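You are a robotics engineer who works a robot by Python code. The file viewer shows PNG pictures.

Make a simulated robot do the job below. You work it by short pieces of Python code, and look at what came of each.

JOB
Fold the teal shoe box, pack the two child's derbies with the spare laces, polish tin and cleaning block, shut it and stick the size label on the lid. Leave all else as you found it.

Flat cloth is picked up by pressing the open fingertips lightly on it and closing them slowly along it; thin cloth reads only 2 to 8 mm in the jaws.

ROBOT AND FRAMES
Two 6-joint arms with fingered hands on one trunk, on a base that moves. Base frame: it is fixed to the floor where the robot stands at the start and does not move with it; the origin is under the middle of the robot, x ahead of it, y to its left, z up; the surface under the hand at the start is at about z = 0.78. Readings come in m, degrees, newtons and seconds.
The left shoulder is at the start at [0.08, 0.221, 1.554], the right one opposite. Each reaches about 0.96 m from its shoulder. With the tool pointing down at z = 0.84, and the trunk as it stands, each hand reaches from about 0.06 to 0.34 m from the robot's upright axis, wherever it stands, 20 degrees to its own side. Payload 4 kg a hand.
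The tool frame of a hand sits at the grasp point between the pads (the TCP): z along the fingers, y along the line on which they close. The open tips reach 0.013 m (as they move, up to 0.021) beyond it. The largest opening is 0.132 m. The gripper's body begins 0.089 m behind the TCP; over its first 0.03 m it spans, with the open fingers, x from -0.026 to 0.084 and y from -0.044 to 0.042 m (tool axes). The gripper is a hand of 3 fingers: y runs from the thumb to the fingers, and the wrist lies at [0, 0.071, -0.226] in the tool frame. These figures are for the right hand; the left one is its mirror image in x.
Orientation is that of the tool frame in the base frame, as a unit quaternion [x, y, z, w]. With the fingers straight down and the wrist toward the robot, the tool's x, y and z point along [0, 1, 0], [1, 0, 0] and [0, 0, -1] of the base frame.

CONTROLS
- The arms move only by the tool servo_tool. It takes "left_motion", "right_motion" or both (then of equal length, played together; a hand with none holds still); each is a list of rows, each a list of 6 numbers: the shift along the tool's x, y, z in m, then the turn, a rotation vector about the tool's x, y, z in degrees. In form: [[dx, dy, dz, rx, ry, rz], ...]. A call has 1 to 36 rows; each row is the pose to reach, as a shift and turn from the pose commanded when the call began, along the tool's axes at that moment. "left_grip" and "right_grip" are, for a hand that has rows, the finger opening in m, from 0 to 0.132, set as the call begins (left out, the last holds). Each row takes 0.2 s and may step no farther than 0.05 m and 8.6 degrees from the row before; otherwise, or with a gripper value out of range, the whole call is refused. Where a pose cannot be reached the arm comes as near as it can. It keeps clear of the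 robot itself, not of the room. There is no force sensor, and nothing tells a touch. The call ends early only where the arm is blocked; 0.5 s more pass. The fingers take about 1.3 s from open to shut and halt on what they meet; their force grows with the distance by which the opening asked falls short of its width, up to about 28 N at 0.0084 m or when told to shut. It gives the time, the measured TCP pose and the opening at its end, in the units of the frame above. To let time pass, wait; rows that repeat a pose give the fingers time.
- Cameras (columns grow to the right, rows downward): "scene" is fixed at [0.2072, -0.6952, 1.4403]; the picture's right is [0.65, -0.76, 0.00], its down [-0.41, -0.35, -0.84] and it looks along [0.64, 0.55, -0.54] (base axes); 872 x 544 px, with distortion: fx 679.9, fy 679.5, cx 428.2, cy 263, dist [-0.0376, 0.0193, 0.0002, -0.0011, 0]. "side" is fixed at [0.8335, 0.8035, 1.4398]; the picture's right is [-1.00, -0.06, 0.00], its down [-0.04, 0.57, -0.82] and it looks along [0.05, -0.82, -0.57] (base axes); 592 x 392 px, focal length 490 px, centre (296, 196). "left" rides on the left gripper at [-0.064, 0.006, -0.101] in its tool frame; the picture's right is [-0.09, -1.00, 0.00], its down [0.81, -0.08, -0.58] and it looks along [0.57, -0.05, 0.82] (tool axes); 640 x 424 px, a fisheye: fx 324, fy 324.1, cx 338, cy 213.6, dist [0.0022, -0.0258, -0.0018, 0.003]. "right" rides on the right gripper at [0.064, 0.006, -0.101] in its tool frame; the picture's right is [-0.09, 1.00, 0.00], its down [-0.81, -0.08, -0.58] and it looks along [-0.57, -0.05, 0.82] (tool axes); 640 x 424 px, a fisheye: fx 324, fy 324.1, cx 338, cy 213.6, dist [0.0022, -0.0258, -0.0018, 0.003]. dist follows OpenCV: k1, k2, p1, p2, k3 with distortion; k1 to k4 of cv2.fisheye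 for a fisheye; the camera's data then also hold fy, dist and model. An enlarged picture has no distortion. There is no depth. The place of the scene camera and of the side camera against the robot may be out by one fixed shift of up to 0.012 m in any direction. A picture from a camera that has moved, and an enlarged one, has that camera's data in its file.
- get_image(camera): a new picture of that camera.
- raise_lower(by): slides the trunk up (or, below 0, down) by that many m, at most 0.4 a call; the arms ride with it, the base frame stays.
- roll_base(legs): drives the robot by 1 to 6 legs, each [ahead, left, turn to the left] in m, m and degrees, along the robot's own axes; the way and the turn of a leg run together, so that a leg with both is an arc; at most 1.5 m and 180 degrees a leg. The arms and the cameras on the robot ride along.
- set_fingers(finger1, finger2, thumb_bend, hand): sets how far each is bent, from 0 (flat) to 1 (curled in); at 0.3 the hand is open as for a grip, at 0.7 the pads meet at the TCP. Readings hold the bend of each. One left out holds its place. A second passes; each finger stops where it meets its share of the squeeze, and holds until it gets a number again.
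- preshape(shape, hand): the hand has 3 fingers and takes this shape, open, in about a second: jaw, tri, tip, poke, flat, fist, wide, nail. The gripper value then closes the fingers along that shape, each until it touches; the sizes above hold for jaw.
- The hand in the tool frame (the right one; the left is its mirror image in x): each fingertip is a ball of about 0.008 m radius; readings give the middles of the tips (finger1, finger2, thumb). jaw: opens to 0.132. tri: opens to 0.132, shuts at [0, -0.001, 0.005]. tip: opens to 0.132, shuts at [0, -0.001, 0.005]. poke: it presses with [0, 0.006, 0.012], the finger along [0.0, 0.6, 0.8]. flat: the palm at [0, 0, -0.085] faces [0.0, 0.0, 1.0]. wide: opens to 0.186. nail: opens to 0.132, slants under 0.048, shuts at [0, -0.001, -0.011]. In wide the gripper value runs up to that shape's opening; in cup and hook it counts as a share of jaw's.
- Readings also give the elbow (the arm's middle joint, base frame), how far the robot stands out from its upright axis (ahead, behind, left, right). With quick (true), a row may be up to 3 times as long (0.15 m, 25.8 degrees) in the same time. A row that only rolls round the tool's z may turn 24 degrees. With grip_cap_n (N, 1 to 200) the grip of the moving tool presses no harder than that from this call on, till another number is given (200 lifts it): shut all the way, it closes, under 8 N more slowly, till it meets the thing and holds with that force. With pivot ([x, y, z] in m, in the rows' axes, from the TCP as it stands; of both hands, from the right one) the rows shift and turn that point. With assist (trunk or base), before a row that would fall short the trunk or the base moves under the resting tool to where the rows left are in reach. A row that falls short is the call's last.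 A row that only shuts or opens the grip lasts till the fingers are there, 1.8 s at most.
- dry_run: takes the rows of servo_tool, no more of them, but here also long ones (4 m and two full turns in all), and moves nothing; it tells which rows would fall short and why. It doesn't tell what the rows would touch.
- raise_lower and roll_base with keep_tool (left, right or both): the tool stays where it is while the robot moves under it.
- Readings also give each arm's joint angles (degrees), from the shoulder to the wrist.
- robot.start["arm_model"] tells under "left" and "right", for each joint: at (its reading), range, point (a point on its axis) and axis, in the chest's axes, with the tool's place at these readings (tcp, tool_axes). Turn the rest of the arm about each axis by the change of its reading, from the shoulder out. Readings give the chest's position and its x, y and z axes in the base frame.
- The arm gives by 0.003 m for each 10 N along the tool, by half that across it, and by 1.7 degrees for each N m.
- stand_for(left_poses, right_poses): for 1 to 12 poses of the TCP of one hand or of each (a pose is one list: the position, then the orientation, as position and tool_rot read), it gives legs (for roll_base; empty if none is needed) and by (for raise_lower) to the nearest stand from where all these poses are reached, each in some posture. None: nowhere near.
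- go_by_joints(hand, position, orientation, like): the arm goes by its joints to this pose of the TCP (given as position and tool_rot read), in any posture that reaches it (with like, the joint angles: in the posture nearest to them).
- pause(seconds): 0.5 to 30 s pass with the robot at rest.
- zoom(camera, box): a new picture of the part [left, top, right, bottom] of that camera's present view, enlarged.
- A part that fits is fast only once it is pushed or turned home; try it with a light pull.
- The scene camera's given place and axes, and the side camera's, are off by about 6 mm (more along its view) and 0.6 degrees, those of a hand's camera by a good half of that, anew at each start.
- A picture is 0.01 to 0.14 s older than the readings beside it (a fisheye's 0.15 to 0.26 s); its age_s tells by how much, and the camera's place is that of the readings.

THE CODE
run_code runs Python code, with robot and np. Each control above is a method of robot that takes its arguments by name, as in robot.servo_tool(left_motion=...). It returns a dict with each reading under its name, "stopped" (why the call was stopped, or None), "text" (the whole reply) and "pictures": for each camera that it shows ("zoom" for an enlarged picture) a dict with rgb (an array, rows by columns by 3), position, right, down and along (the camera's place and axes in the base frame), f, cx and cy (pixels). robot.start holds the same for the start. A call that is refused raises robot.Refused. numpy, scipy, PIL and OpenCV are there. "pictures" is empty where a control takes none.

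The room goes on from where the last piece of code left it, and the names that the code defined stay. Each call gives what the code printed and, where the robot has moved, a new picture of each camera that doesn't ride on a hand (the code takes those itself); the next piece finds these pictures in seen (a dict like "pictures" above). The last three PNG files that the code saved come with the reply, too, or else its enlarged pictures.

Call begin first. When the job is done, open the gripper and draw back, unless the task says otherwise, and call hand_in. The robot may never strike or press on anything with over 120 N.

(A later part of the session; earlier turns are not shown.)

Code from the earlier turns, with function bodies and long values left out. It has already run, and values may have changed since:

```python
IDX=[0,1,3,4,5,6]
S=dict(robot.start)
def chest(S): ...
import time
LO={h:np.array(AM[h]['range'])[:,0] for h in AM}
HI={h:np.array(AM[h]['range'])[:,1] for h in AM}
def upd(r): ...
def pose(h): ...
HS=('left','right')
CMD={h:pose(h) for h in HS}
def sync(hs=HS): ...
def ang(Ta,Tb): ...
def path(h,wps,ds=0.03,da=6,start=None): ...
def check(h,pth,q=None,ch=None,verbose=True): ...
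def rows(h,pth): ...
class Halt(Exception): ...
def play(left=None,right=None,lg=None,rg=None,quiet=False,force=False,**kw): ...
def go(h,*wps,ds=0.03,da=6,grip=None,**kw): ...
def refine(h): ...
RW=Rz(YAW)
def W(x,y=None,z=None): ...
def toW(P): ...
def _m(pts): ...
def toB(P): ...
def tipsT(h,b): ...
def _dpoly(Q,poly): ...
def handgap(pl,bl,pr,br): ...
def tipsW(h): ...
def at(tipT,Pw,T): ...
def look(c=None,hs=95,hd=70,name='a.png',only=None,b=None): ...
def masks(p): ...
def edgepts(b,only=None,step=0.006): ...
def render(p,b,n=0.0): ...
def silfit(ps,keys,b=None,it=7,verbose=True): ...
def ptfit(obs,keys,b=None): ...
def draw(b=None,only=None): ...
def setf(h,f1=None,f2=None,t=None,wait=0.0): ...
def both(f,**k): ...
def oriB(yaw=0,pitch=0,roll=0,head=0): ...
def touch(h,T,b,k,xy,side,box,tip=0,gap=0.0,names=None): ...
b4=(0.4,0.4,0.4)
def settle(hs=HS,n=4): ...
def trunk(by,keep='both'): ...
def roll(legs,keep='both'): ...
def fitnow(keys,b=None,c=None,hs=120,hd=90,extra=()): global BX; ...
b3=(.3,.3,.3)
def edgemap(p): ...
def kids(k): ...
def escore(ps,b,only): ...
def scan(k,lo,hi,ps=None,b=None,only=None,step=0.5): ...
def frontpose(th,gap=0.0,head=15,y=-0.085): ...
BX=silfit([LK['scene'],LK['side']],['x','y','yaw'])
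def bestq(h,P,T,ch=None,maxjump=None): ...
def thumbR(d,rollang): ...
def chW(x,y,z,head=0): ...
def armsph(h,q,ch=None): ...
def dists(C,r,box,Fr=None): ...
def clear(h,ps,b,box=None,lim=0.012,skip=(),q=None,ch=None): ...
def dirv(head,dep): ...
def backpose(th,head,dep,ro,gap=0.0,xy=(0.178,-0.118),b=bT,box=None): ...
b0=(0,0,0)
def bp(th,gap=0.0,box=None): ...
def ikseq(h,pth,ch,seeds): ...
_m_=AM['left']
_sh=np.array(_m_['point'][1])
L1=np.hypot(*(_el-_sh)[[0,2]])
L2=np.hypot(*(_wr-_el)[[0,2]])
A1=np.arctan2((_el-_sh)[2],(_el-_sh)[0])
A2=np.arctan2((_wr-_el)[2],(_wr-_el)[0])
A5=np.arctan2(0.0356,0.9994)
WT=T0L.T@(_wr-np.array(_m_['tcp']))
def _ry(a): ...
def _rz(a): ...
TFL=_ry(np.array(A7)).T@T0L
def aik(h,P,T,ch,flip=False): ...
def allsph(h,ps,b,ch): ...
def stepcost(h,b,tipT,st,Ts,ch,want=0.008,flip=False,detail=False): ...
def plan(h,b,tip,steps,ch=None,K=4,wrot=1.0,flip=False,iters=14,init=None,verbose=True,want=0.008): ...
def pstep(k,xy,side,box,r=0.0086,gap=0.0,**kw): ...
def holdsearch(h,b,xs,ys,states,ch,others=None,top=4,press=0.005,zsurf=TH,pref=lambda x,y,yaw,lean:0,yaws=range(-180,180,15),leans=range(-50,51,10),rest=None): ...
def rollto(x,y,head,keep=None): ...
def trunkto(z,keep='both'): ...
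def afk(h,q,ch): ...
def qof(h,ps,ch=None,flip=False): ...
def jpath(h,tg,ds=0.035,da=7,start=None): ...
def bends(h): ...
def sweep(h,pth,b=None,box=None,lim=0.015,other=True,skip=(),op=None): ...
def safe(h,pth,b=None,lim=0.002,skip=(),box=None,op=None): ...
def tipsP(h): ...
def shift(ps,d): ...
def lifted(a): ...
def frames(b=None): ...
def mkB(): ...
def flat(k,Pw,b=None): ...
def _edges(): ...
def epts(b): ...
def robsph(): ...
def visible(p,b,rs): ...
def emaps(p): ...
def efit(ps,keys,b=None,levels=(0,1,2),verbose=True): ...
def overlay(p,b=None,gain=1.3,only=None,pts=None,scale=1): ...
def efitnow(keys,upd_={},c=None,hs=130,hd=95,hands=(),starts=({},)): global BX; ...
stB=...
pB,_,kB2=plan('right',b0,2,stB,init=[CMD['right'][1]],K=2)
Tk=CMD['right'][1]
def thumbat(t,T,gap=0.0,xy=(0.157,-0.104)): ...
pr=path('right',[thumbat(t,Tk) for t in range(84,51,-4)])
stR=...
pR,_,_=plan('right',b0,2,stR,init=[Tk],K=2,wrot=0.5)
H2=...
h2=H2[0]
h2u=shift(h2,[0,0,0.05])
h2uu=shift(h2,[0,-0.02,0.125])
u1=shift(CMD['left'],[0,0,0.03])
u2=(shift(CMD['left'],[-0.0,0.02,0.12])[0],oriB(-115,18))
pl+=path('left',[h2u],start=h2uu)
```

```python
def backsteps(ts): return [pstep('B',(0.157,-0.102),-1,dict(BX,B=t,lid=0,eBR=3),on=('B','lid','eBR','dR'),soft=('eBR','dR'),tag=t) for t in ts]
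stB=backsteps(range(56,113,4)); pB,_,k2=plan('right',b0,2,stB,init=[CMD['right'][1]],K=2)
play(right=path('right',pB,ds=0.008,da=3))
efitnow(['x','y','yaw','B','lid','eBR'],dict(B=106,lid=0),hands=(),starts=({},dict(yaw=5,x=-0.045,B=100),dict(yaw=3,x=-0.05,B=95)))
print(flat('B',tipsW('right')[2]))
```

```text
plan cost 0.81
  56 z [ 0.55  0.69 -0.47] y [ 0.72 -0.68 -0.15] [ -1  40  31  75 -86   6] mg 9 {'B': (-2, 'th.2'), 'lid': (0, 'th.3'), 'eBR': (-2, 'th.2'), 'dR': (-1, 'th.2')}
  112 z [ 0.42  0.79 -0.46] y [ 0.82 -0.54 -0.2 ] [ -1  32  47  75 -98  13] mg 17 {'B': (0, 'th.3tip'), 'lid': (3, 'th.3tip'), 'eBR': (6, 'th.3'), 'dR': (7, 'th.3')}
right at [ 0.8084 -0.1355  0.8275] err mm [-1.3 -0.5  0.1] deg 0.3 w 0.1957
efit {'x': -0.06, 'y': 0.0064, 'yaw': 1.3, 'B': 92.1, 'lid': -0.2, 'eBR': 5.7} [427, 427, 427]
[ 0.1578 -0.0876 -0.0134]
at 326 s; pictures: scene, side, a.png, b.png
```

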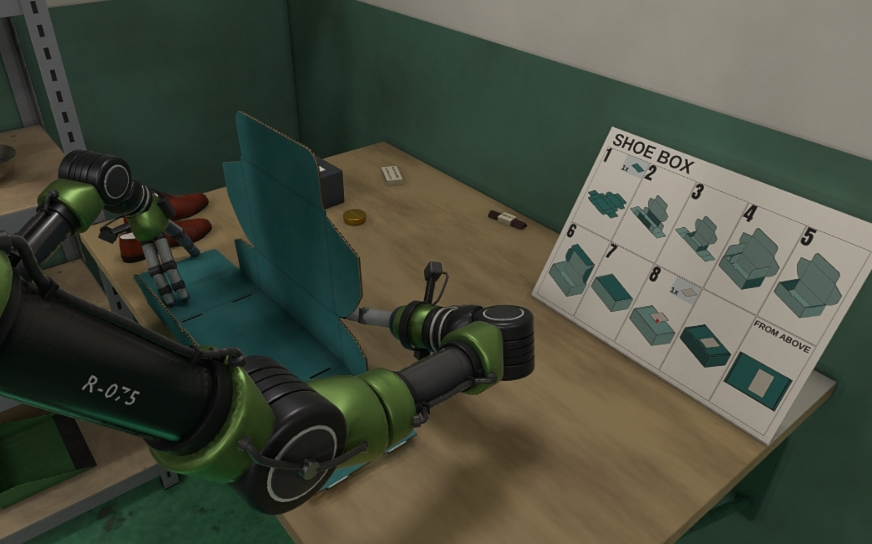

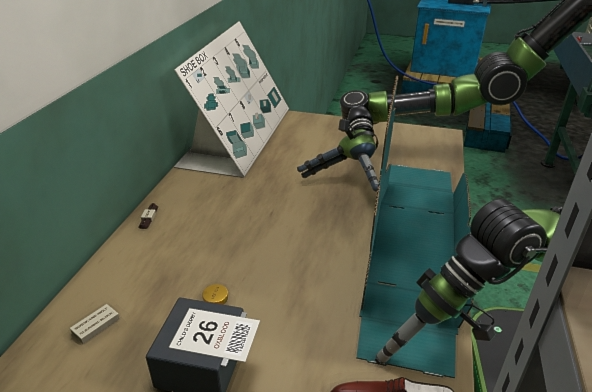

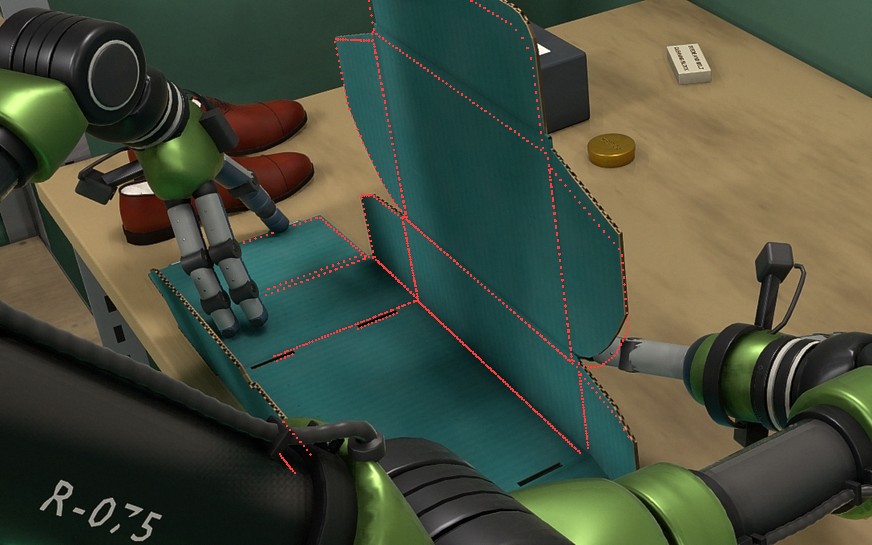

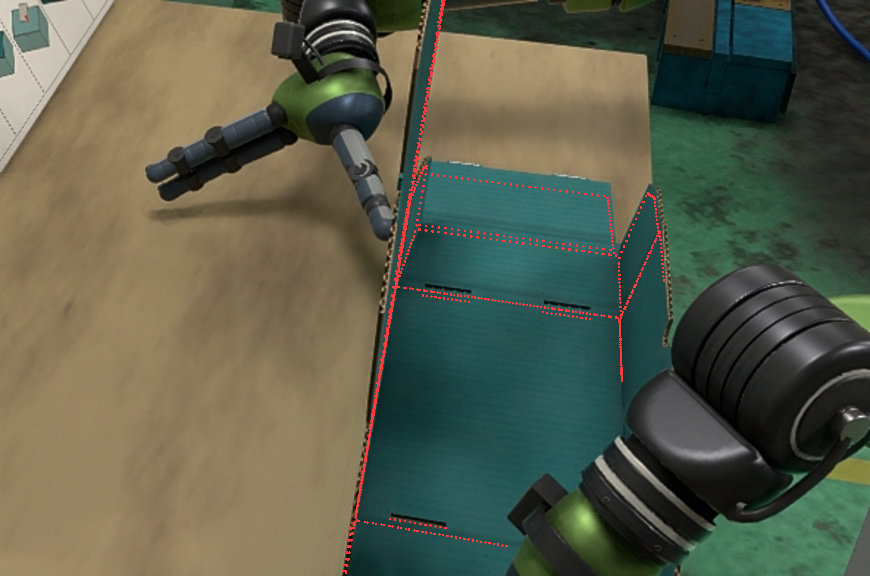

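```python
stR=backsteps(range(88,55,-4)); pR,_,_=plan('right',b0,2,stR,init=[CMD['right'][1]],K=2,wrot=0.5)
play(right=path('right',pR,ds=0.008,da=3))
go('left',shift(CMD['left'],[0,0,0.04]),ds=0.012); 
u=shift(CMD['left'],[-0.0,-0.0,0.09]); safe('left',path('left',[u])); go('left',u)
efitnow(['x','y','yaw','B','lid','eBR','F'],dict(B=60),hands=())
for yaw in(-90,90):
  for y in(-0.06,-0.03):
    for pit in(20,35,50):
        T=oriB(yaw,pit); ps=touch('left',T,b4,'F',(-0.082-0.016,y),-1,BX,np.array(0),0) if False else None
        tt=tipsT('left',b4); lo=(tt@T.T)[:,2].argmin()
        ps=touch('left',T,b4,'F',(-0.082-0.013,y+(-0.058 if yaw<0 else 0.058)),-1,BX,int(lo),0); q,mg=qof('left',ps)
        print(yaw,y,pit,q[IDX].round(),round(mg),clear('left',ps,b4,dict(BX,B=132,lid=0),0.03,q=q),(toB(ps[0]+tt@T.T)*1000).round().tolist())
```

```text
plan cost 0.03
  88 z [ 0.43  0.82 -0.37] y [ 0.85 -0.51 -0.15] [  1  26  55  78 -96  11] mg 19 {'B': (0, 'th.3tip'), 'lid': (3, 'th.3tip'), 'eBR': (5, 'th.3'), 'dR': (6, 'th.3')}
  56 z [ 0.45  0.81 -0.37] y [ 0.84 -0.53 -0.14] [  2  35  36  77 -93   1] mg 14 {'B': (0, 'th.3tip'), 'lid': (2, 'th.3'), 'eBR': (2, 'th.2'), 'dR': (3, 'th.3')}
right at [ 0.8385 -0.1648  0.8191] err mm [-0.9 -0.4  1. ] deg 0.3 w 0.1945
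left at [0.6813 0.2504 0.8288] err mm [ 0.3  0.  -1. ] deg 0.3 w 0.132
sweep left n 3 mg 24 {}
left at [0.6794 0.249  0.9212] err mm [-1.6 -1.4  1.4] deg 0.3 w 0.132
efit {'x': -0.06, 'y': 0.0064, 'yaw': 0.5, 'B': 57.5, 'lid': -3.3, 'eBR': 6.9, 'F': 80.7} score 460
-90 -0.06 20 [ -40.  -14.  121.  -46. -109.  -65.] 6 {'table': (5, 'th.3tip'), 'base': (11, 'f2.3tip'), 'F': (0, 'f2.3tip'), 'tuck': (-1, 'wrist'), 'eFR': (3, 'f2.3'), 'oR': (12, 'f2.3tip')} [[-117.0, -118.0, 9.0], [-94.0, -118.0, 17.0], [-106.0, -2.0, 14.0]]
-90 -0.06 35 [ -47.  -22.  122.  -52. -101.  -48.] 14 {'table': (5, 'f1.3tip'), 'base': (16, 'f2.3tip'), 'F': (0, 'f2.3tip'), 'eFR': (3, 'f2.3tip'), 'oR': (17, 'f2.3tip')} [[-115.0, -118.0, 9.0], [-95.0, -118.0, 23.0], [-106.0, -2.0, 17.0]]
-90 -0.06 50 [-54. -27. 120. -61. -96. -29.] 19 {'table': (3, 'f1.3tip'), 'base': (20, 'th.3tip'), 'F': (0, 'f2.3tip'), 'eFR': (3, 'f2.3tip'), 'oR': (22, 'f2.3tip')} [[-112.0, -118.0, 10.0], [-96.0, -118.0, 28.0], [-105.0, -2.0, 20.0]]
-90 -0.03 20 [ -35.  -17.  123.  -46. -105.  -68.] 10 {'table': (5, 'th.3tip'), 'base': (11, 'f2.3tip'), 'F': (0, 'f2.3tip'), 'tuck': (-9, 'wrist'), 'eFR': (26, 'f2.2')} [[-117.0, -88.0, 9.0], [-94.0, -88.0, 17.0], [-106.0, 28.0, 14.0]]
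-90 -0.03 35 [-41. -25. 124. -52. -96. -51.] 19 {'table': (5, 'f1.3tip'), 'base': (16, 'f2.3tip'), 'F': (0, 'f2.3tip'), 'eFR': (28, 'f2.2')} [[-115.0, -88.0, 9.0], [-95.0, -88.0, 23.0], [-106.0, 28.0, 17.0]]
-90 -0.03 50 [-48. -30. 121. -61. -90. -30.] 25 {'table': (3, 'f1.3tip'), 'base': (20, 'th.3tip'), 'F': (0, 'f2.3tip'), 'eFR': (29, 'f2.3')} [[-112.0, -88.0, 10.0], [-96.0, -88.0, 28.0], [-105.0, 28.0, 20.0]]
90 -0.06 20 [-10. -22. 127.  39. -84.  89.] 20 {'table': (5, 'th.3tip'), 'base': (11, 'f1.3tip'), 'F': (0, 'f1.3tip'), 'lid': (-1, 'cam'), 'tuck': (-10, 'wrist'), 'eFR': (13, 'th.3tip'), 'oR': (18, 'th.3tip')} [[-94.0, -2.0, 17.0], [-117.0, -2.0, 9.0], [-106.0, -118.0, 14.0]]
90 -0.06 35 [-11. -31. 128.  42. -67.  75.] 19 {'table': (5, 'f2.3tip'), 'base': (16, 'f1.3tip'), 'F': (0, 'f1.3tip'), 'lid': (27, 'cam'), 'tuck': (26, 'cam'), 'eFR': (12, 'th.3tip'), 'oR': (20, 'th.3tip')} [[-95.0, -2.0, 23.0], [-115.0, -2.0, 9.0], [-106.0, -118.0, 17.0]]
90 -0.06 50 [-12. -38. 125.  51. -48.  54.] 22 {'table': (3, 'f2.3tip'), 'base': (20, 'th.3tip'), 'F': (0, 'f1.3tip'), 'eFR': (11, 'th.3tip'), 'oR': (20, 'th.3tip')} [[-96.0, -2.0, 28.0], [-112.0, -2.0, 10.0], [-105.0, -118.0, 20.0]]
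90 -0.03 20 [ -3. -22. 127.  41. -89.  84.] 20 {'table': (5, 'th.3tip'), 'base': (11, 'f1.3tip'), 'F': (0, 'f1.3tip'), 'lid': (-1, 'cam'), 'tuck': (-10, 'wrist')} [[-94.0, 28.0, 17.0], [-117.0, 28.0, 9.0], [-106.0, -88.0, 14.0]]
90 -0.03 35 [ -2. -31. 128.  45. -73.  68.] 19 {'table': (5, 'f2.3tip'), 'base': (16, 'f1.3tip'), 'F': (0, 'f1.3tip'), 'lid': (27, 'cam'), 'tuck': (26, 'cam')} [[-95.0, 28.0, 23.0], [-115.0, 28.0, 9.0], [-106.0, -88.0, 17.0]]
90 -0.03 50 [ -0. -37. 125.  56. -58.  46.] 22 {'table': (4, 'f2.3tip'), 'base': (20, 'th.3tip'), 'F': (0, 'f1.3tip')} [[-96.0, 28.0, 28.0], [-112.0, 28.0, 10.0], [-105.0, -88.0, 20.0]]
at 331 s; pictures: scene, side, a.png, b.png
```

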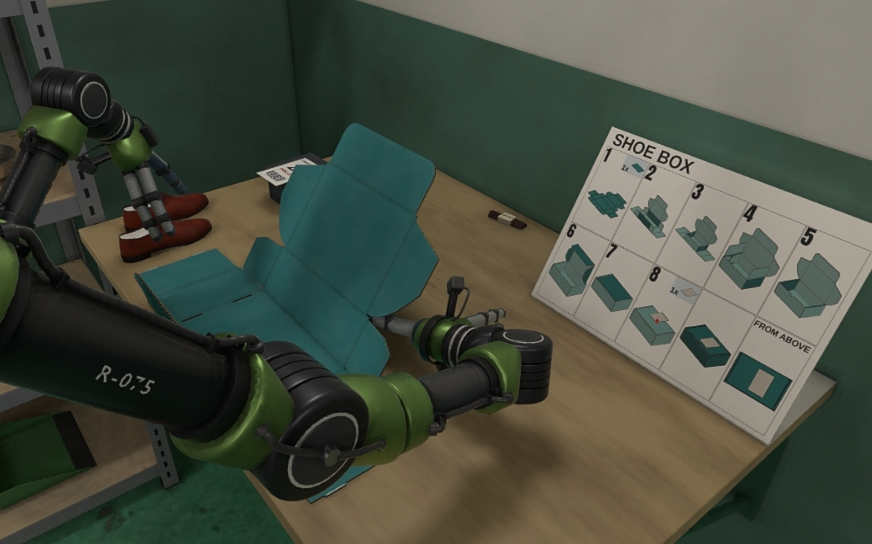

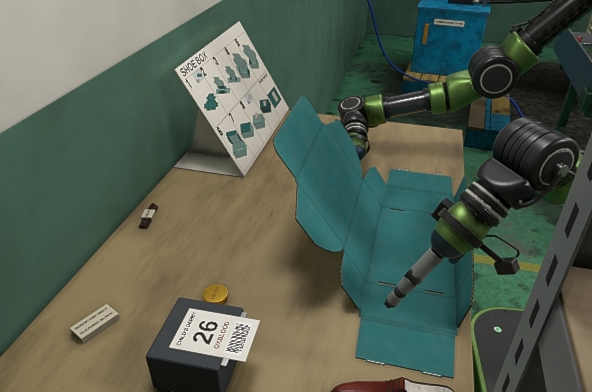

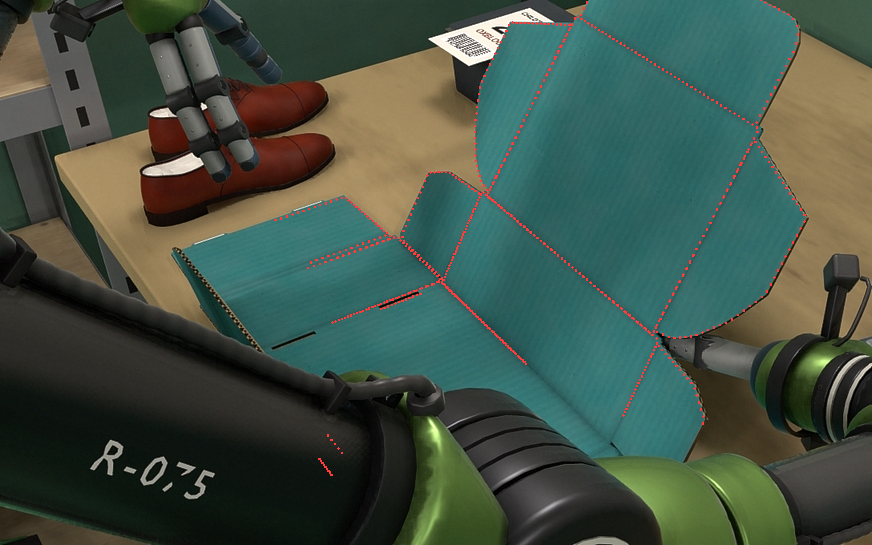

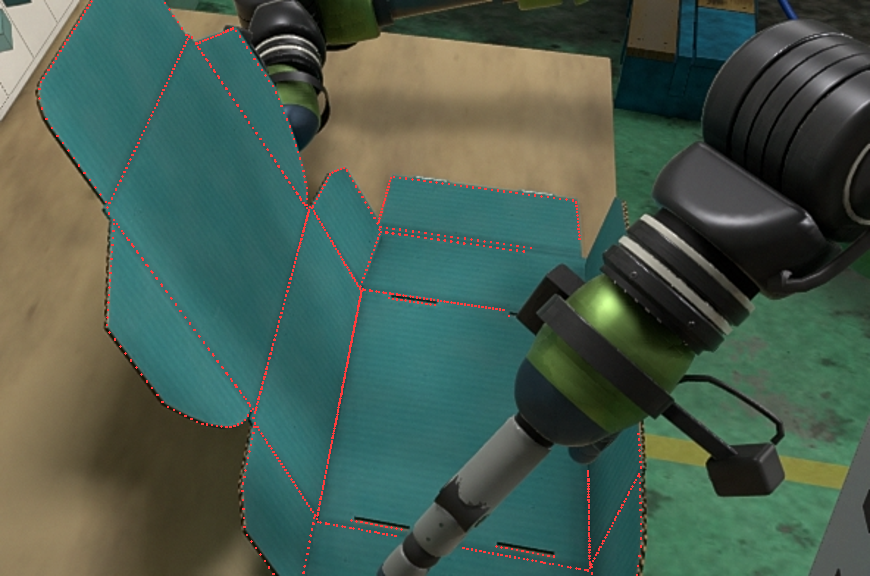

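```python
T=oriB(90,42,0,4.5); stop=touch('left',T,b4,'F',(-0.082-0.017,-0.112),-1,BX,2,0.001)
print((toB(stop[0]+tipsT('left',b4)@T.T)*1000).round(),clear('left',stop,b4,dict(BX,B=134,lid=0),0.03))
s0=shift(stop,[-0.04,0,0.01]); s1=shift(stop,[-0.05,0.05,0.13])
pl=jpath('left',[(W(-0.12,0.17,0.19),oriB(-60,45)),(W(-0.14,0.1,0.19),oriB(10,60)),s1]); pl+=path('left',[s0],start=s1); safe('left',pl,b4)
play(pl,lg=0.1); settle('left'); go('left',stop,ds=0.01)
stB=[pstep('B',(np.interp(t,[60,110],[0.160,0.148]),-0.098),-1,dict(BX,B=t,lid=0,eBR=3),on=('B','lid','eBR','dR'),soft=('eBR','dR'),tag=t) for t in range(60,129,4)]
pB,_,k2=plan('right',b0,2,stB,init=[CMD['right'][1]],K=2)
play(right=path('right',pB,ds=0.008,da=3))
efitnow(['x','y','yaw','B','lid','eBR','F'],dict(B=120,lid=0,F=88),hands=(),starts=({},dict(x=-0.066,B=114),dict(B=124)))
print(flat('B',tipsW('right')[2]))
```

```text
[[ -96.    4.   23.]
 [-114.    3.    7.]
 [ -97. -112.   16.]] {'table': (4, 'f2.3tip'), 'base': (11, 'th.3tip'), 'F': (1, 'f1.3tip'), 'lid': (29, 'cam'), 'tuck': (29, 'cam'), 'eFR': (8, 'th.3tip'), 'oR': (16, 'th.3tip')}
jpath target margin -1.955127575666495 [  17.  -19.    0.  149.   15. -113.  -10.]
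jpath target margin -4.644415694113093 [  8. -41.   0. 152.  47. -81.  69.]
sweep left n 39 mg -5 {}
check left n 39 margin 0@16 err 0.0474 maxstep 8 [-16. -41.   0. 132.  41. -50.  72.]
Traceback (most recent call last):
  File "code57", line 6, in <module>
    play(pl,lg=0.1); settle('left'); go('left',stop,ds=0.01)
    ~~~~^^^^^^^^^^^
  File "code14", line 34, in play
    check(h,p); raise Halt('out of reach '+h)
                ^^^^^^^^^^^^^^^^^^^^^^^^^^^^^
Halt: out of reach left
at 331 s; pictures: none, as the robot has not moved
```

```python
def _rx(a):
    c,s=np.cos(a),np.sin(a); o=np.zeros_like(a); return np.stack([np.stack([o+1,o,o],-1),np.stack([o,c,-s],-1),np.stack([o,s,c],-1)],-2)
def vfk(h,q,ch):
    r=np.radians(q); a1=r[:,1]-np.radians(_m_['at'][1])+A1; a2=a1+r[:,3]-np.radians(_m_['at'][3])+(A2-A1)
    rr=L1*np.cos(a1)+L2*np.cos(a2); w=_sh+np.stack([rr*np.cos(r[:,0]),rr*np.sin(r[:,0]),L1*np.sin(a1)+L2*np.sin(a2)],-1)
    T=_rz(r[:,0])@_ry(a2-A2+A5)@_rx(-r[:,4])@_ry(r[:,5])@_rx(-r[:,6])@TFL; P=w-T@WT
    if h=='right': P=P*[1,-1,1]; T=T*np.array([1,-1,1])[:,None]*np.array([-1,1,1])[None,:]
    return ch[0]+P@ch[1].T,ch[1]@T
for h in HS:
    q=qof(h,CMD[h])[0]; P,T=vfk(h,q[None],chest(S)); print(np.abs(P[0]-CMD[h][0]).max(),ang(T[0],CMD[h][1]))
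def transit(h,goal,b=None,start=None,want=0.015,box=None,nv=2,iters=10,other=True,ds=0.035,da=7):
    ch=chest(S); b=b or bends(h); a=start or CMD[h]; qa=qof(h,a)[0]; qb,m=qof(h,goal)
    if m<0: raise Halt('goal out of reach %s'%qb.round())
    oh='left' if h=='right' else 'right'; o=allsph(oh,CMD[oh],bends(oh),ch) if other is True else other
    M=10; t=np.linspace(0,1,nv*M+M+1); kn=np.linspace(0,1,nv+2); Bm=np.array([np.interp(t,kn,np.eye(nv+2)[i]) for i in range(nv+2)]).T
    wq=np.array([1,1,0,1,.5,.5,.3])
    def cost(V):
        N=len(V); Q=np.einsum('tk,nkj->ntj',Bm,np.concatenate([np.tile(qa,(N,1,1)),V,np.tile(qb,(N,1,1))],1))
        P,T=vfk(h,Q.reshape(-1,7),ch); c=np.concatenate([stepcost(h,b,np.zeros(3),dict(p=P[i:i+2500],box=box or BX,other=o),T[i:i+2500],ch,want)[0] for i in range(0,len(P),2500)]).reshape(N,-1)
        P=P.reshape(N,-1,3); ex=np.maximum(0,c-np.maximum(c[:,:1]*(1-t*3),c[:,-1:]*(1-(1-t)*3)).clip(0))
        return ex.mean(1)*5+ex.max(1)*0.5+np.linalg.norm(np.diff(Q,axis=1)*wq,axis=2).sum(1)/150+np.linalg.norm(np.diff(P,axis=1),axis=2).sum(1)*2,ex.max(1)
    V=np.array([qa+(qb-qa)*k for k in kn[1:-1]]); c,e=cost(V[None]); sg=18
    if e[0]>0.6:
        for it in range(iters):
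            Vs=V+np.random.randn(70,nv,7)*sg*np.array([.7,.7,0,1,1.2,1.2,1.2])*(np.random.rand(70,nv,1)<0.8)+np.random.randn(70,1,7)*sg*0.5*np.array([.7,.7,0,1,1,1,1]); Vs[0]=V; Vs=np.clip(Vs,LO['left']+3,HI['left']-3); Vs[:,:,2]=0; Vs[:,:,5]=np.minimum(Vs[:,:,5],-15)
            cs,es=cost(Vs); j=cs.argmin(); V=Vs[j]; e=es[j:j+1]; sg*=0.82
    P,T=vfk(h,V,ch); return jpath(h,[(p,t_) for p,t_ in zip(P,T)]+[goal],start=a,ds=ds,da=da)
t0=time.time(); pl=transit('left',s0,b4); sweep('left',pl,b4); print(time.time()-t0,[toW(p[0]).round(2).tolist() for p in pl[::4]])
```

```text
2.733229240103885e-05 0.0012436173030214784
2.6670190145683392e-05 0.0006855165656665322
sweep left n 37 mg 15 {}
3.6078221797943115 [[-0.07, 0.23, 0.13], [-0.07, 0.21, 0.1], [-0.09, 0.21, 0.09], [-0.12, 0.22, 0.09], [-0.17, 0.23, 0.09], [-0.18, 0.16, 0.06], [-0.19, 0.1, 0.06], [-0.2, 0.04, 0.06], [-0.21, 0.01, 0.05], [-0.2, -0.05, 0.03]]
at 331 s; pictures: none, as the robot has not moved
```

```python
play(pl,lg=0.1); settle('left'); go('left',stop,ds=0.01)
stB=[pstep('B',(np.interp(t,[60,110],[0.160,0.148]),-0.098),-1,dict(BX,B=t,lid=0,eBR=3),on=('B','lid','eBR','dR'),soft=('eBR','dR'),tag=t) for t in range(60,129,4)]
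pB,_,k2=plan('right',b0,2,stB,init=[CMD['right'][1]],K=2)
play(right=path('right',pB,ds=0.008,da=3))
efitnow(['x','y','yaw','B','lid','eBR','F'],dict(B=120,lid=0,F=88),hands=(),starts=({},dict(x=-0.066,B=114),dict(B=124)))
print(flat('B',tipsW('right')[2]))
```

```text
left at [0.633  0.2385 0.8638] err mm [142.4 246.5  54.6] deg 137.8 w 0.1009
Traceback (most recent call last):
  File "code59", line 2, in <module>
    play(pl,lg=0.1); settle('left'); go('left',stop,ds=0.01)
                     ~~~~~~^^^^^^^^
  File "code28", line 12, in settle
    play(**{h:[tg[h]] for h in hs},quiet=True,force=True)
    ~~~~^^^^^^^^^^^^^^^^^^^^^^^^^^^^^^^^^^^^^^^^^^^^^^^^^
  File "code14", line 43, in play
    r=upd(robot.servo_tool(**a,**kw))
          ~~~~~~~~~~~~~~~~^^^^^^^^^^
Refused: row 1 steps farther than a row can; nothing moved
at 338 s; pictures: scene, side
```

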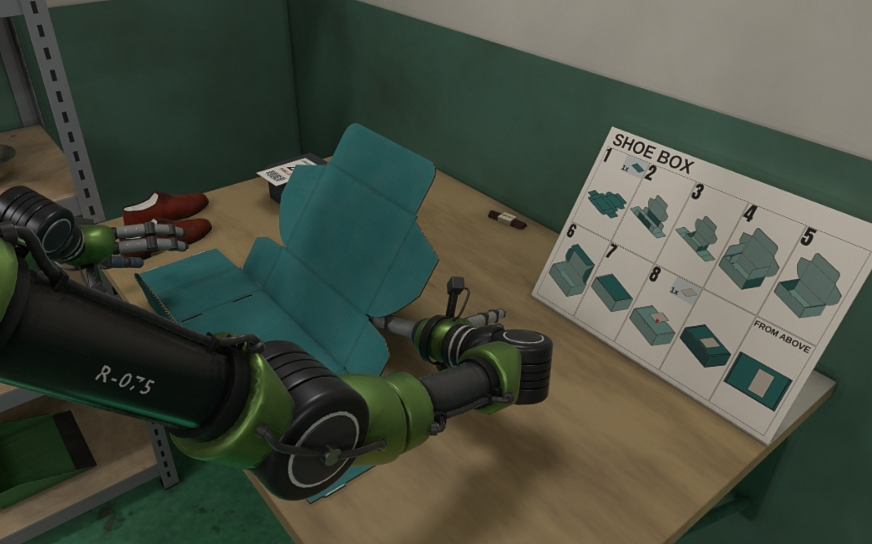

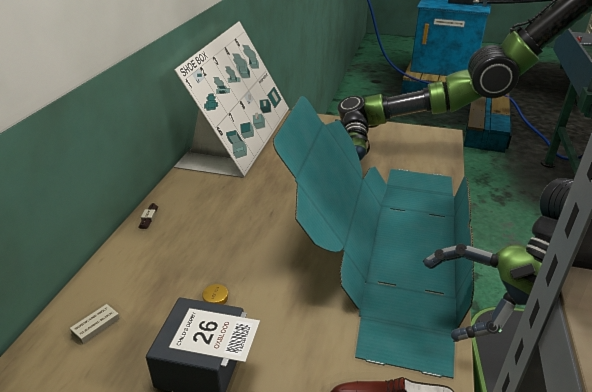

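```python
def play(left=None,right=None,lg=None,rg=None,quiet=False,force=False,tol=0.015,**kw):
    ps={h:list(p) for h,p in(('left',left),('right',right)) if p}
    if not force:
        for h,p in ps.items():
            ok,q,mm=check(h,p,verbose=False)
            if not ok:
                check(h,p); raise Halt('out of reach '+h)
    n=max(len(p) for p in ps.values())
    for h in ps: ps[h]+=[ps[h][-1]]*(n-len(ps[h]))
    g={'left':lg,'right':rg}
    for i in range(0,n,36):
        a={h+'_motion':rows(h,p[i:i+36]) for h,p in ps.items()}
        if not force:
            d=robot.dry_run(**a)['text']
            if not d.startswith('every row is in reach'): print(d); raise Halt('dry run')
        for h in ps:
            if i==0 and g[h] is not None: a[h+'_grip']=g[h]
        r=upd(robot.servo_tool(**a,**kw))
        bad=[h for h,p in ps.items() if np.linalg.norm(pose(h)[0]-p[i:i+36][-1][0])>tol or ang(pose(h)[1],p[i:i+36][-1][1])>6]
        if r['stopped'] or bad:
            sync(ps.keys()); print('STOPPED',r['stopped'],bad,[l for l in r['text'].split('\n') if l.split(':')[0] not in robot.start]); raise Halt(str(r['stopped']))
        for h,p in ps.items(): CMD[h]=p[i:i+36][-1]
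    if not quiet:
        for h in ps: print(h,'at',toB(pose(h)[0]),'err mm',((pose(h)[0]-CMD[h][0])@RW*1000).round(1),'deg %.1f'%ang(pose(h)[1],CMD[h][1]),'w',S[h+'_width'])
    return r
sync(['left']); print(S['left_joint angles'],S['left_elbow'])
d=[np.linalg.norm(p[0]-CMD['left'][0])+ang(p[1],CMD['left'][1])/500 for p in pl]; j=int(np.argmin(d)); print(j,[qof('left',p)[0][IDX].round().tolist() for p in pl[j-1:j+4]])
print(robot.dry_run(left_motion=rows('left',pl[j+1:]))['text'])
```

```text
[19.8, -22.8, 0.0, 128.0, -22.3, -67.2, -48.7] [0.129, 0.0892, 0.9588]
12 [[20.0, -21.0, 128.0, -21.0, -68.0, -54.0], [19.0, -23.0, 128.0, -23.0, -67.0, -45.0], [19.0, -26.0, 129.0, -25.0, -66.0, -37.0], [18.0, -28.0, 129.0, -26.0, -64.0, -28.0], [18.0, -31.0, 130.0, -28.0, -63.0, -20.0]]
left hand would fall short: row 1, 2, 3, 4, 5, 6, 7, 8, 9, 10, 11, 12, 13, 14, 15, 16, 17, 18, 19, 20, 21, 22, 23, 24 (row 1: the arm would meet the robot's body; short by 0.018 m and 9.0 degrees; another posture of the arm reaches the last pose; with assist the robot looks for a place from which the rows are in reach)
left fingertips at the last pose, as now bent (base frame): [[0.51, 0.049, 0.813], [0.492, 0.051, 0.796], [0.487, -0.066, 0.805]]
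at 338 s; pictures: scene, side
```

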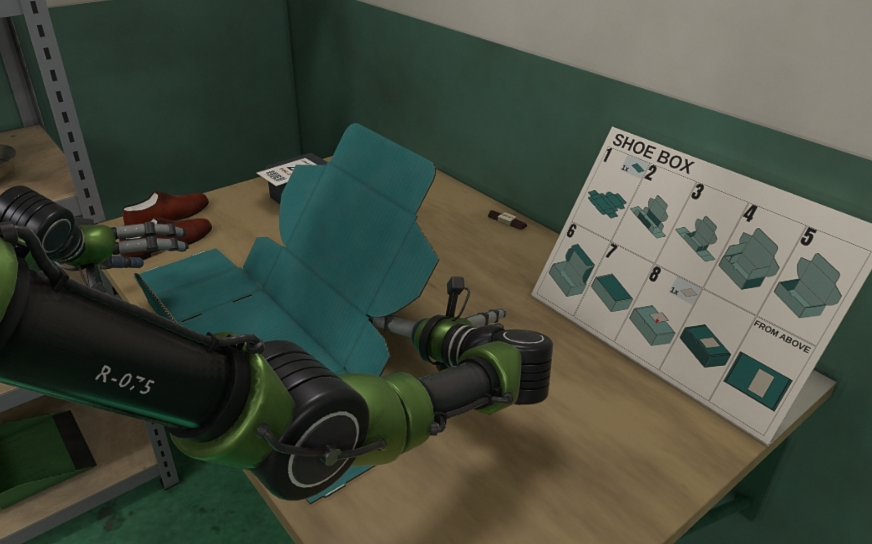

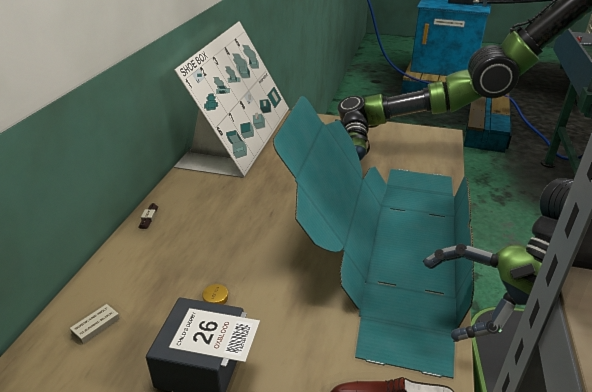

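```python
_aik=aik
def aik(h,P,T,ch,flip=False):
    q,mg,pts=_aik(h,P,T,ch,flip); L=(pts[:,:5]-ch[0])@ch[1]
    d=np.hypot(np.maximum(np.abs(L[...,1])-0.125,0),np.maximum(L[...,0]-0.09,0))-0.066
    return q,np.minimum(mg,d.min(1)*700+2),pts
print(qof('left',CMD['left']),qof('left',s0))
pl=transit('left',s0,b4,iters=14); sweep('left',pl,b4); print([qof('left',p)[0][[0,1]].round().tolist() for p in pl[::3]])
print(robot.dry_run(left_motion=rows('left',pl[:36]))['text'])
```

```text
(array([ 19.4337, -21.9628,   0.    , 127.1497, -22.4883, -67.6224, -48.4974]), np.float64(-1.4514168469931605)) (array([-15.3109, -41.2925,  -0.    , 131.4726,  41.8518, -50.2687,  71.219 ]), np.float64(15.52742810857552))
sweep left n 33 mg 1 {}
[[19.0, -20.0], [17.0, -16.0], [16.0, -11.0], [10.0, -19.0], [4.0, -27.0], [-3.0, -36.0], [-9.0, -44.0], [-15.0, -53.0], [-15.0, -50.0], [-15.0, -47.0], [-15.0, -43.0]]
every row is in reach
left fingertips at the last pose, as now bent (base frame): [[0.51, 0.049, 0.813], [0.492, 0.051, 0.796], [0.487, -0.066, 0.805]]
at 338 s; pictures: scene, side
```

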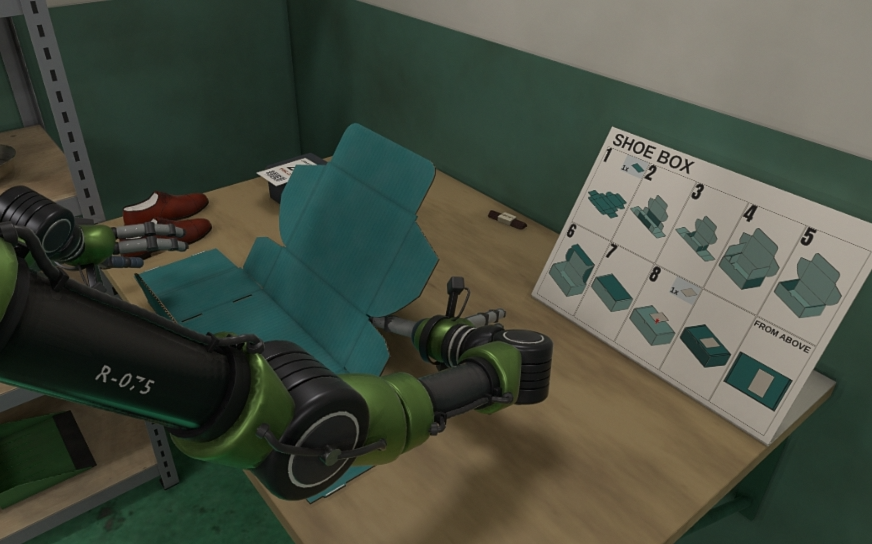

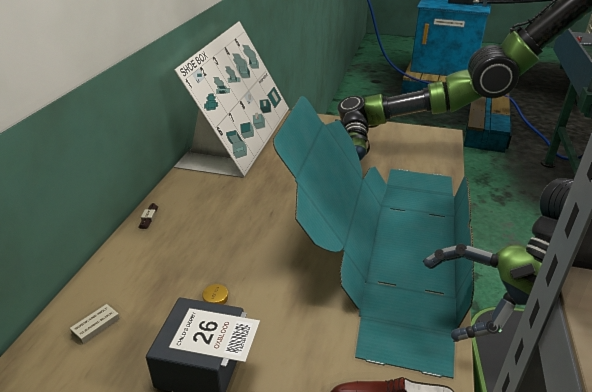

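```python
play(pl[:4],lg=0.1,tol=0.008); refine('left'); play(pl[4:]); settle('left'); go('left',stop,ds=0.01)
stB=[pstep('B',(np.interp(t,[60,110],[0.160,0.148]),-0.098),-1,dict(BX,B=t,lid=0,eBR=3),on=('B','lid','eBR','dR'),soft=('eBR','dR'),tag=t) for t in range(60,129,4)]
pB,_,k2=plan('right',b0,2,stB,init=[CMD['right'][1]],K=2)
play(right=path('right',pB,ds=0.008,da=3))
efitnow(['x','y','yaw','B','lid','eBR','F'],dict(B=120,lid=0,F=88),hands=(),starts=({},dict(x=-0.066,B=114),dict(B=124)))
print(flat('B',tipsW('right')[2]))
```

```text
left at [0.0352 0.2275 0.1919] err mm [-1.7  1.1  1. ] deg 0.4 w 0.1009
left at [0.0387 0.2262 0.1906] err mm [ 1.8 -0.2 -0.3] deg 0.3 w 0.1009
left at [-0.1425 -0.0546  0.0298] err mm [ 1.7 -0.2  0.6] deg 0.4 w 0.1009
settle {'left': [1.5, -0.1, -0.4]}
left at [-0.1056 -0.0548  0.0202] err mm [-1.4 -0.4  1. ] deg 0.1 w 0.1009
plan cost 0.00
  60 z [ 0.42  0.83 -0.36] y [ 0.86 -0.49 -0.12] [  1  35  37  77 -94   1] mg 15 {'B': (0, 'th.3tip'), 'lid': (1, 'th.3'), 'eBR': (5, 'th.2'), 'dR': (3, 'th.3')}
  128 z [ 0.42  0.83 -0.36] y [ 0.86 -0.49 -0.12] [  0  17  65  78 -95  11] mg 20 {'B': (0, 'th.3tip'), 'eBR': (8, 'th.2')}
right at [ 0.1463 -0.1356  0.0425] err mm [1.  0.8 1.2] deg 0.5 w 0.1926
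efit {'x': -0.0635, 'y': 0.0036, 'yaw': -0.1, 'B': 124.3, 'lid': 1.3, 'eBR': -0.7, 'F': 86.1} [587, 588, 588]
[ 0.1471 -0.0932 -0.0115]
at 356 s; pictures: scene, side, a.png, b.png
```

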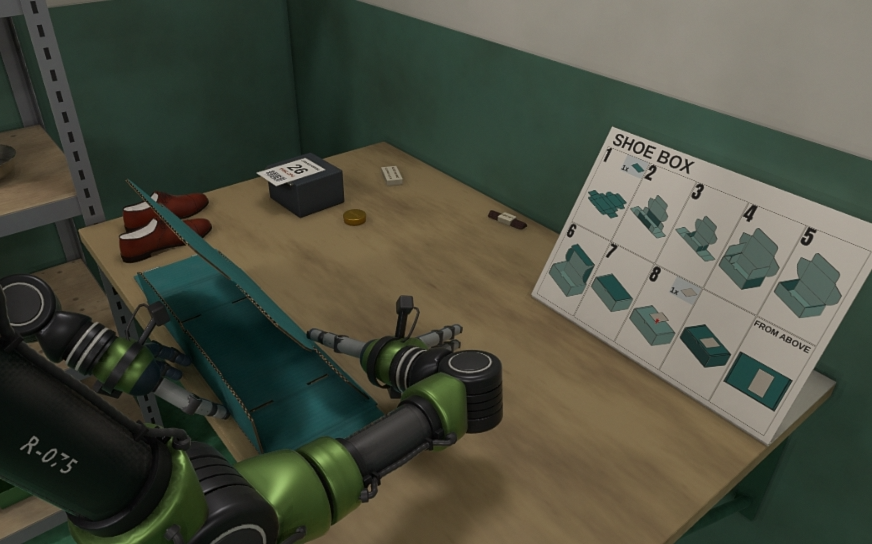

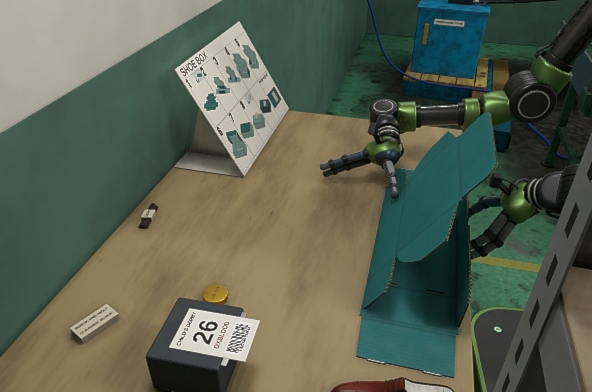

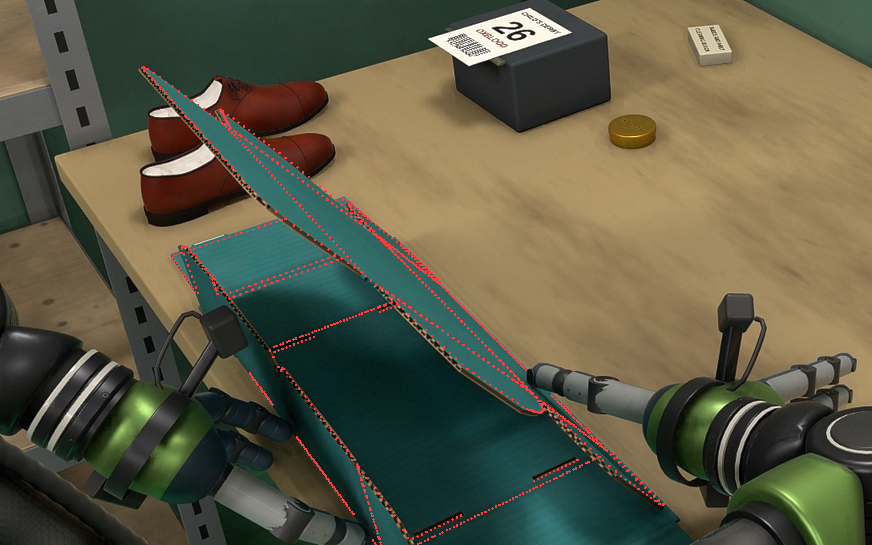

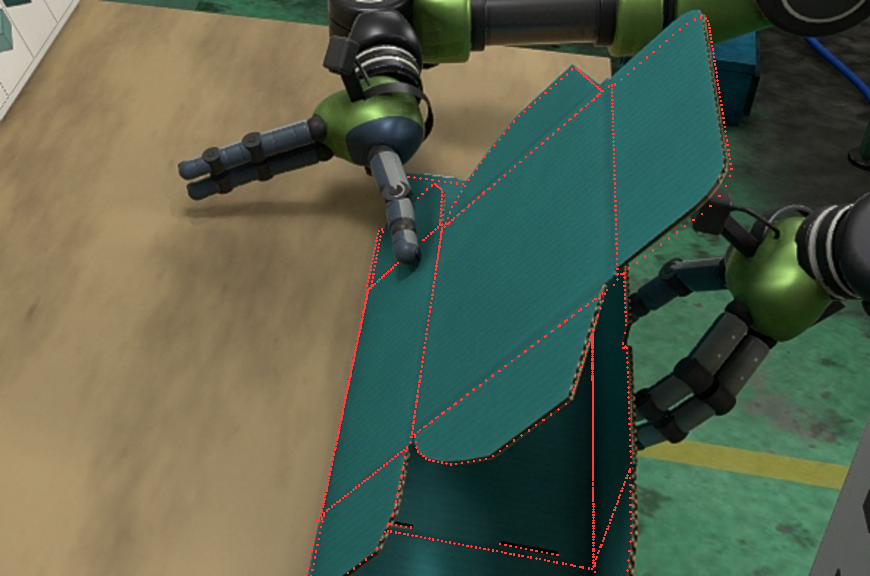

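```python
Tk=CMD['right'][1]
def thumbat(t,T,gap=0.0,xy=(0.148,-0.095)): return at(tipsT('right',b0)[2],pstep('B',xy,-1,dict(BX,B=t),gap=gap)['p'],T)
play(right=path('right',[thumbat(t,Tk,-0.0015) for t in(127,129.5,132,132)]))
efitnow(['x','y','yaw','B','lid'],dict(B=131))
play(right=path('right',[thumbat(t,Tk) for t in range(128,69,-4)]))
efitnow(['x','y','yaw','B','lid','eBR','F'],dict(B=88,lid=0,eBR=3,F=82))
```

```text
right at [ 0.1412 -0.1319  0.0381] err mm [0.5 0.5 0.3] deg 0.5 w 0.1874
efit {'x': -0.064, 'y': 0.0069, 'yaw': 0.5, 'B': 130.7, 'lid': 0.6} score 545
right at [ 0.2081 -0.133   0.0412] err mm [ 0.1  0.3 -1.6] deg 0.1 w 0.1927
efit {'x': -0.0638, 'y': 0.0066, 'yaw': 1.0, 'B': 96.4, 'lid': -0.4, 'eBR': 3.6, 'F': 85.8} score 548
at 361 s; pictures: scene, side, a.png, b.png
```

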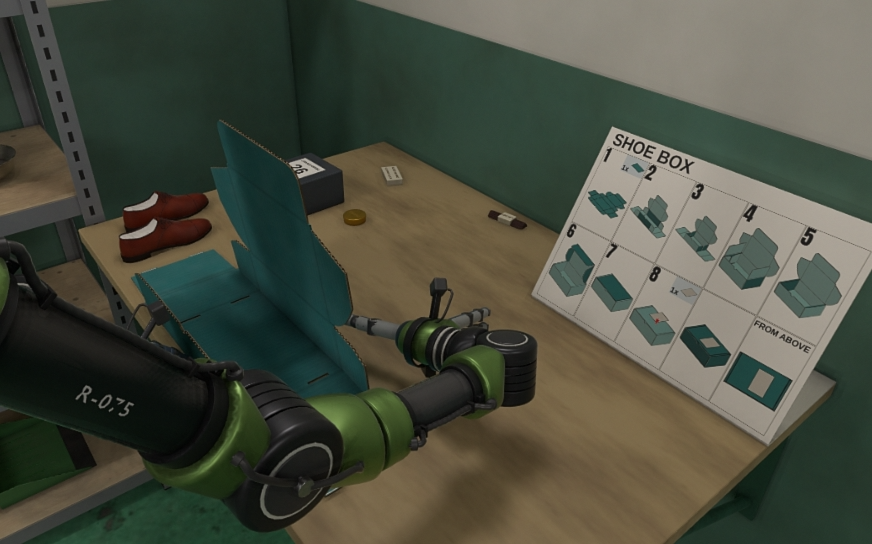

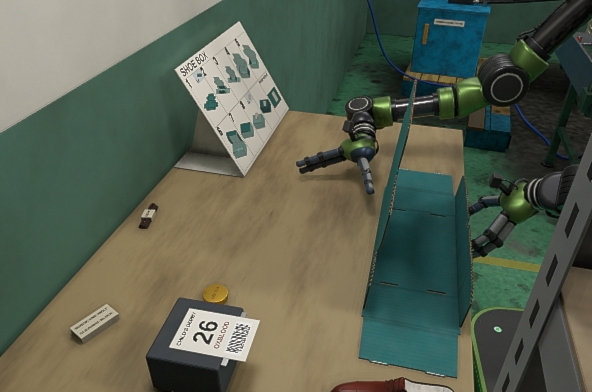

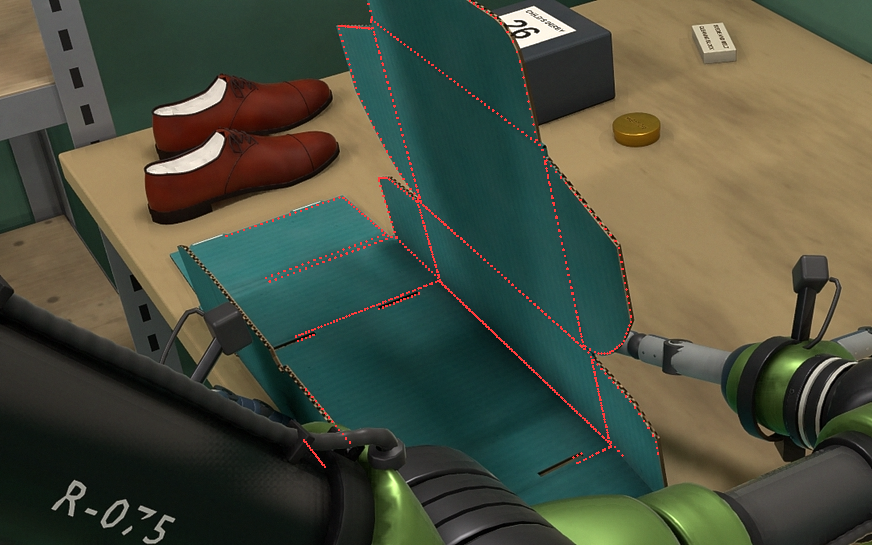

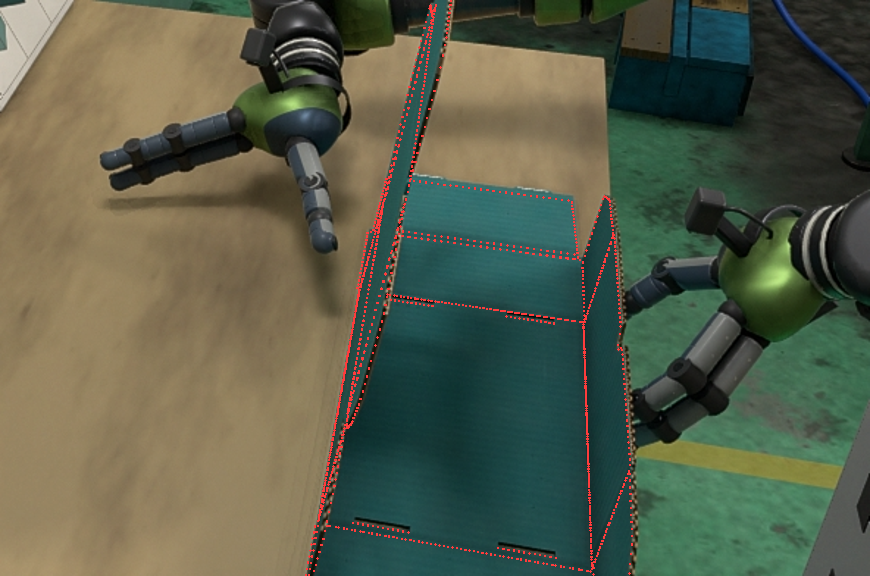

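```python
ur=shift(CMD['right'],[0.0,-0.14,0.03]); safe('right',path('right',[ur]))
play(path('left',[shift(stop,[-0.035,0,0.02])],ds=0.015),path('right',[ur]))
efitnow(['x','y','yaw','B','lid','eBR','F'],dict(F=82),hands=HS)
```

```text
sweep right n 5 mg 5 {}
left at [-0.136  -0.0549  0.0378] err mm [-0.2 -1.  -1.4] deg 0.4 w 0.0999
right at [ 0.2063 -0.274   0.0707] err mm [-0.4  0.7 -2.1] deg 0.1 w 0.1928
efit {'x': -0.0635, 'y': 0.0061, 'yaw': 1.0, 'B': 96.8, 'lid': -0.9, 'eBR': 4.0, 'F': 84.6} score 982
at 363 s; pictures: scene, side, a.png, b.png, c.png
```

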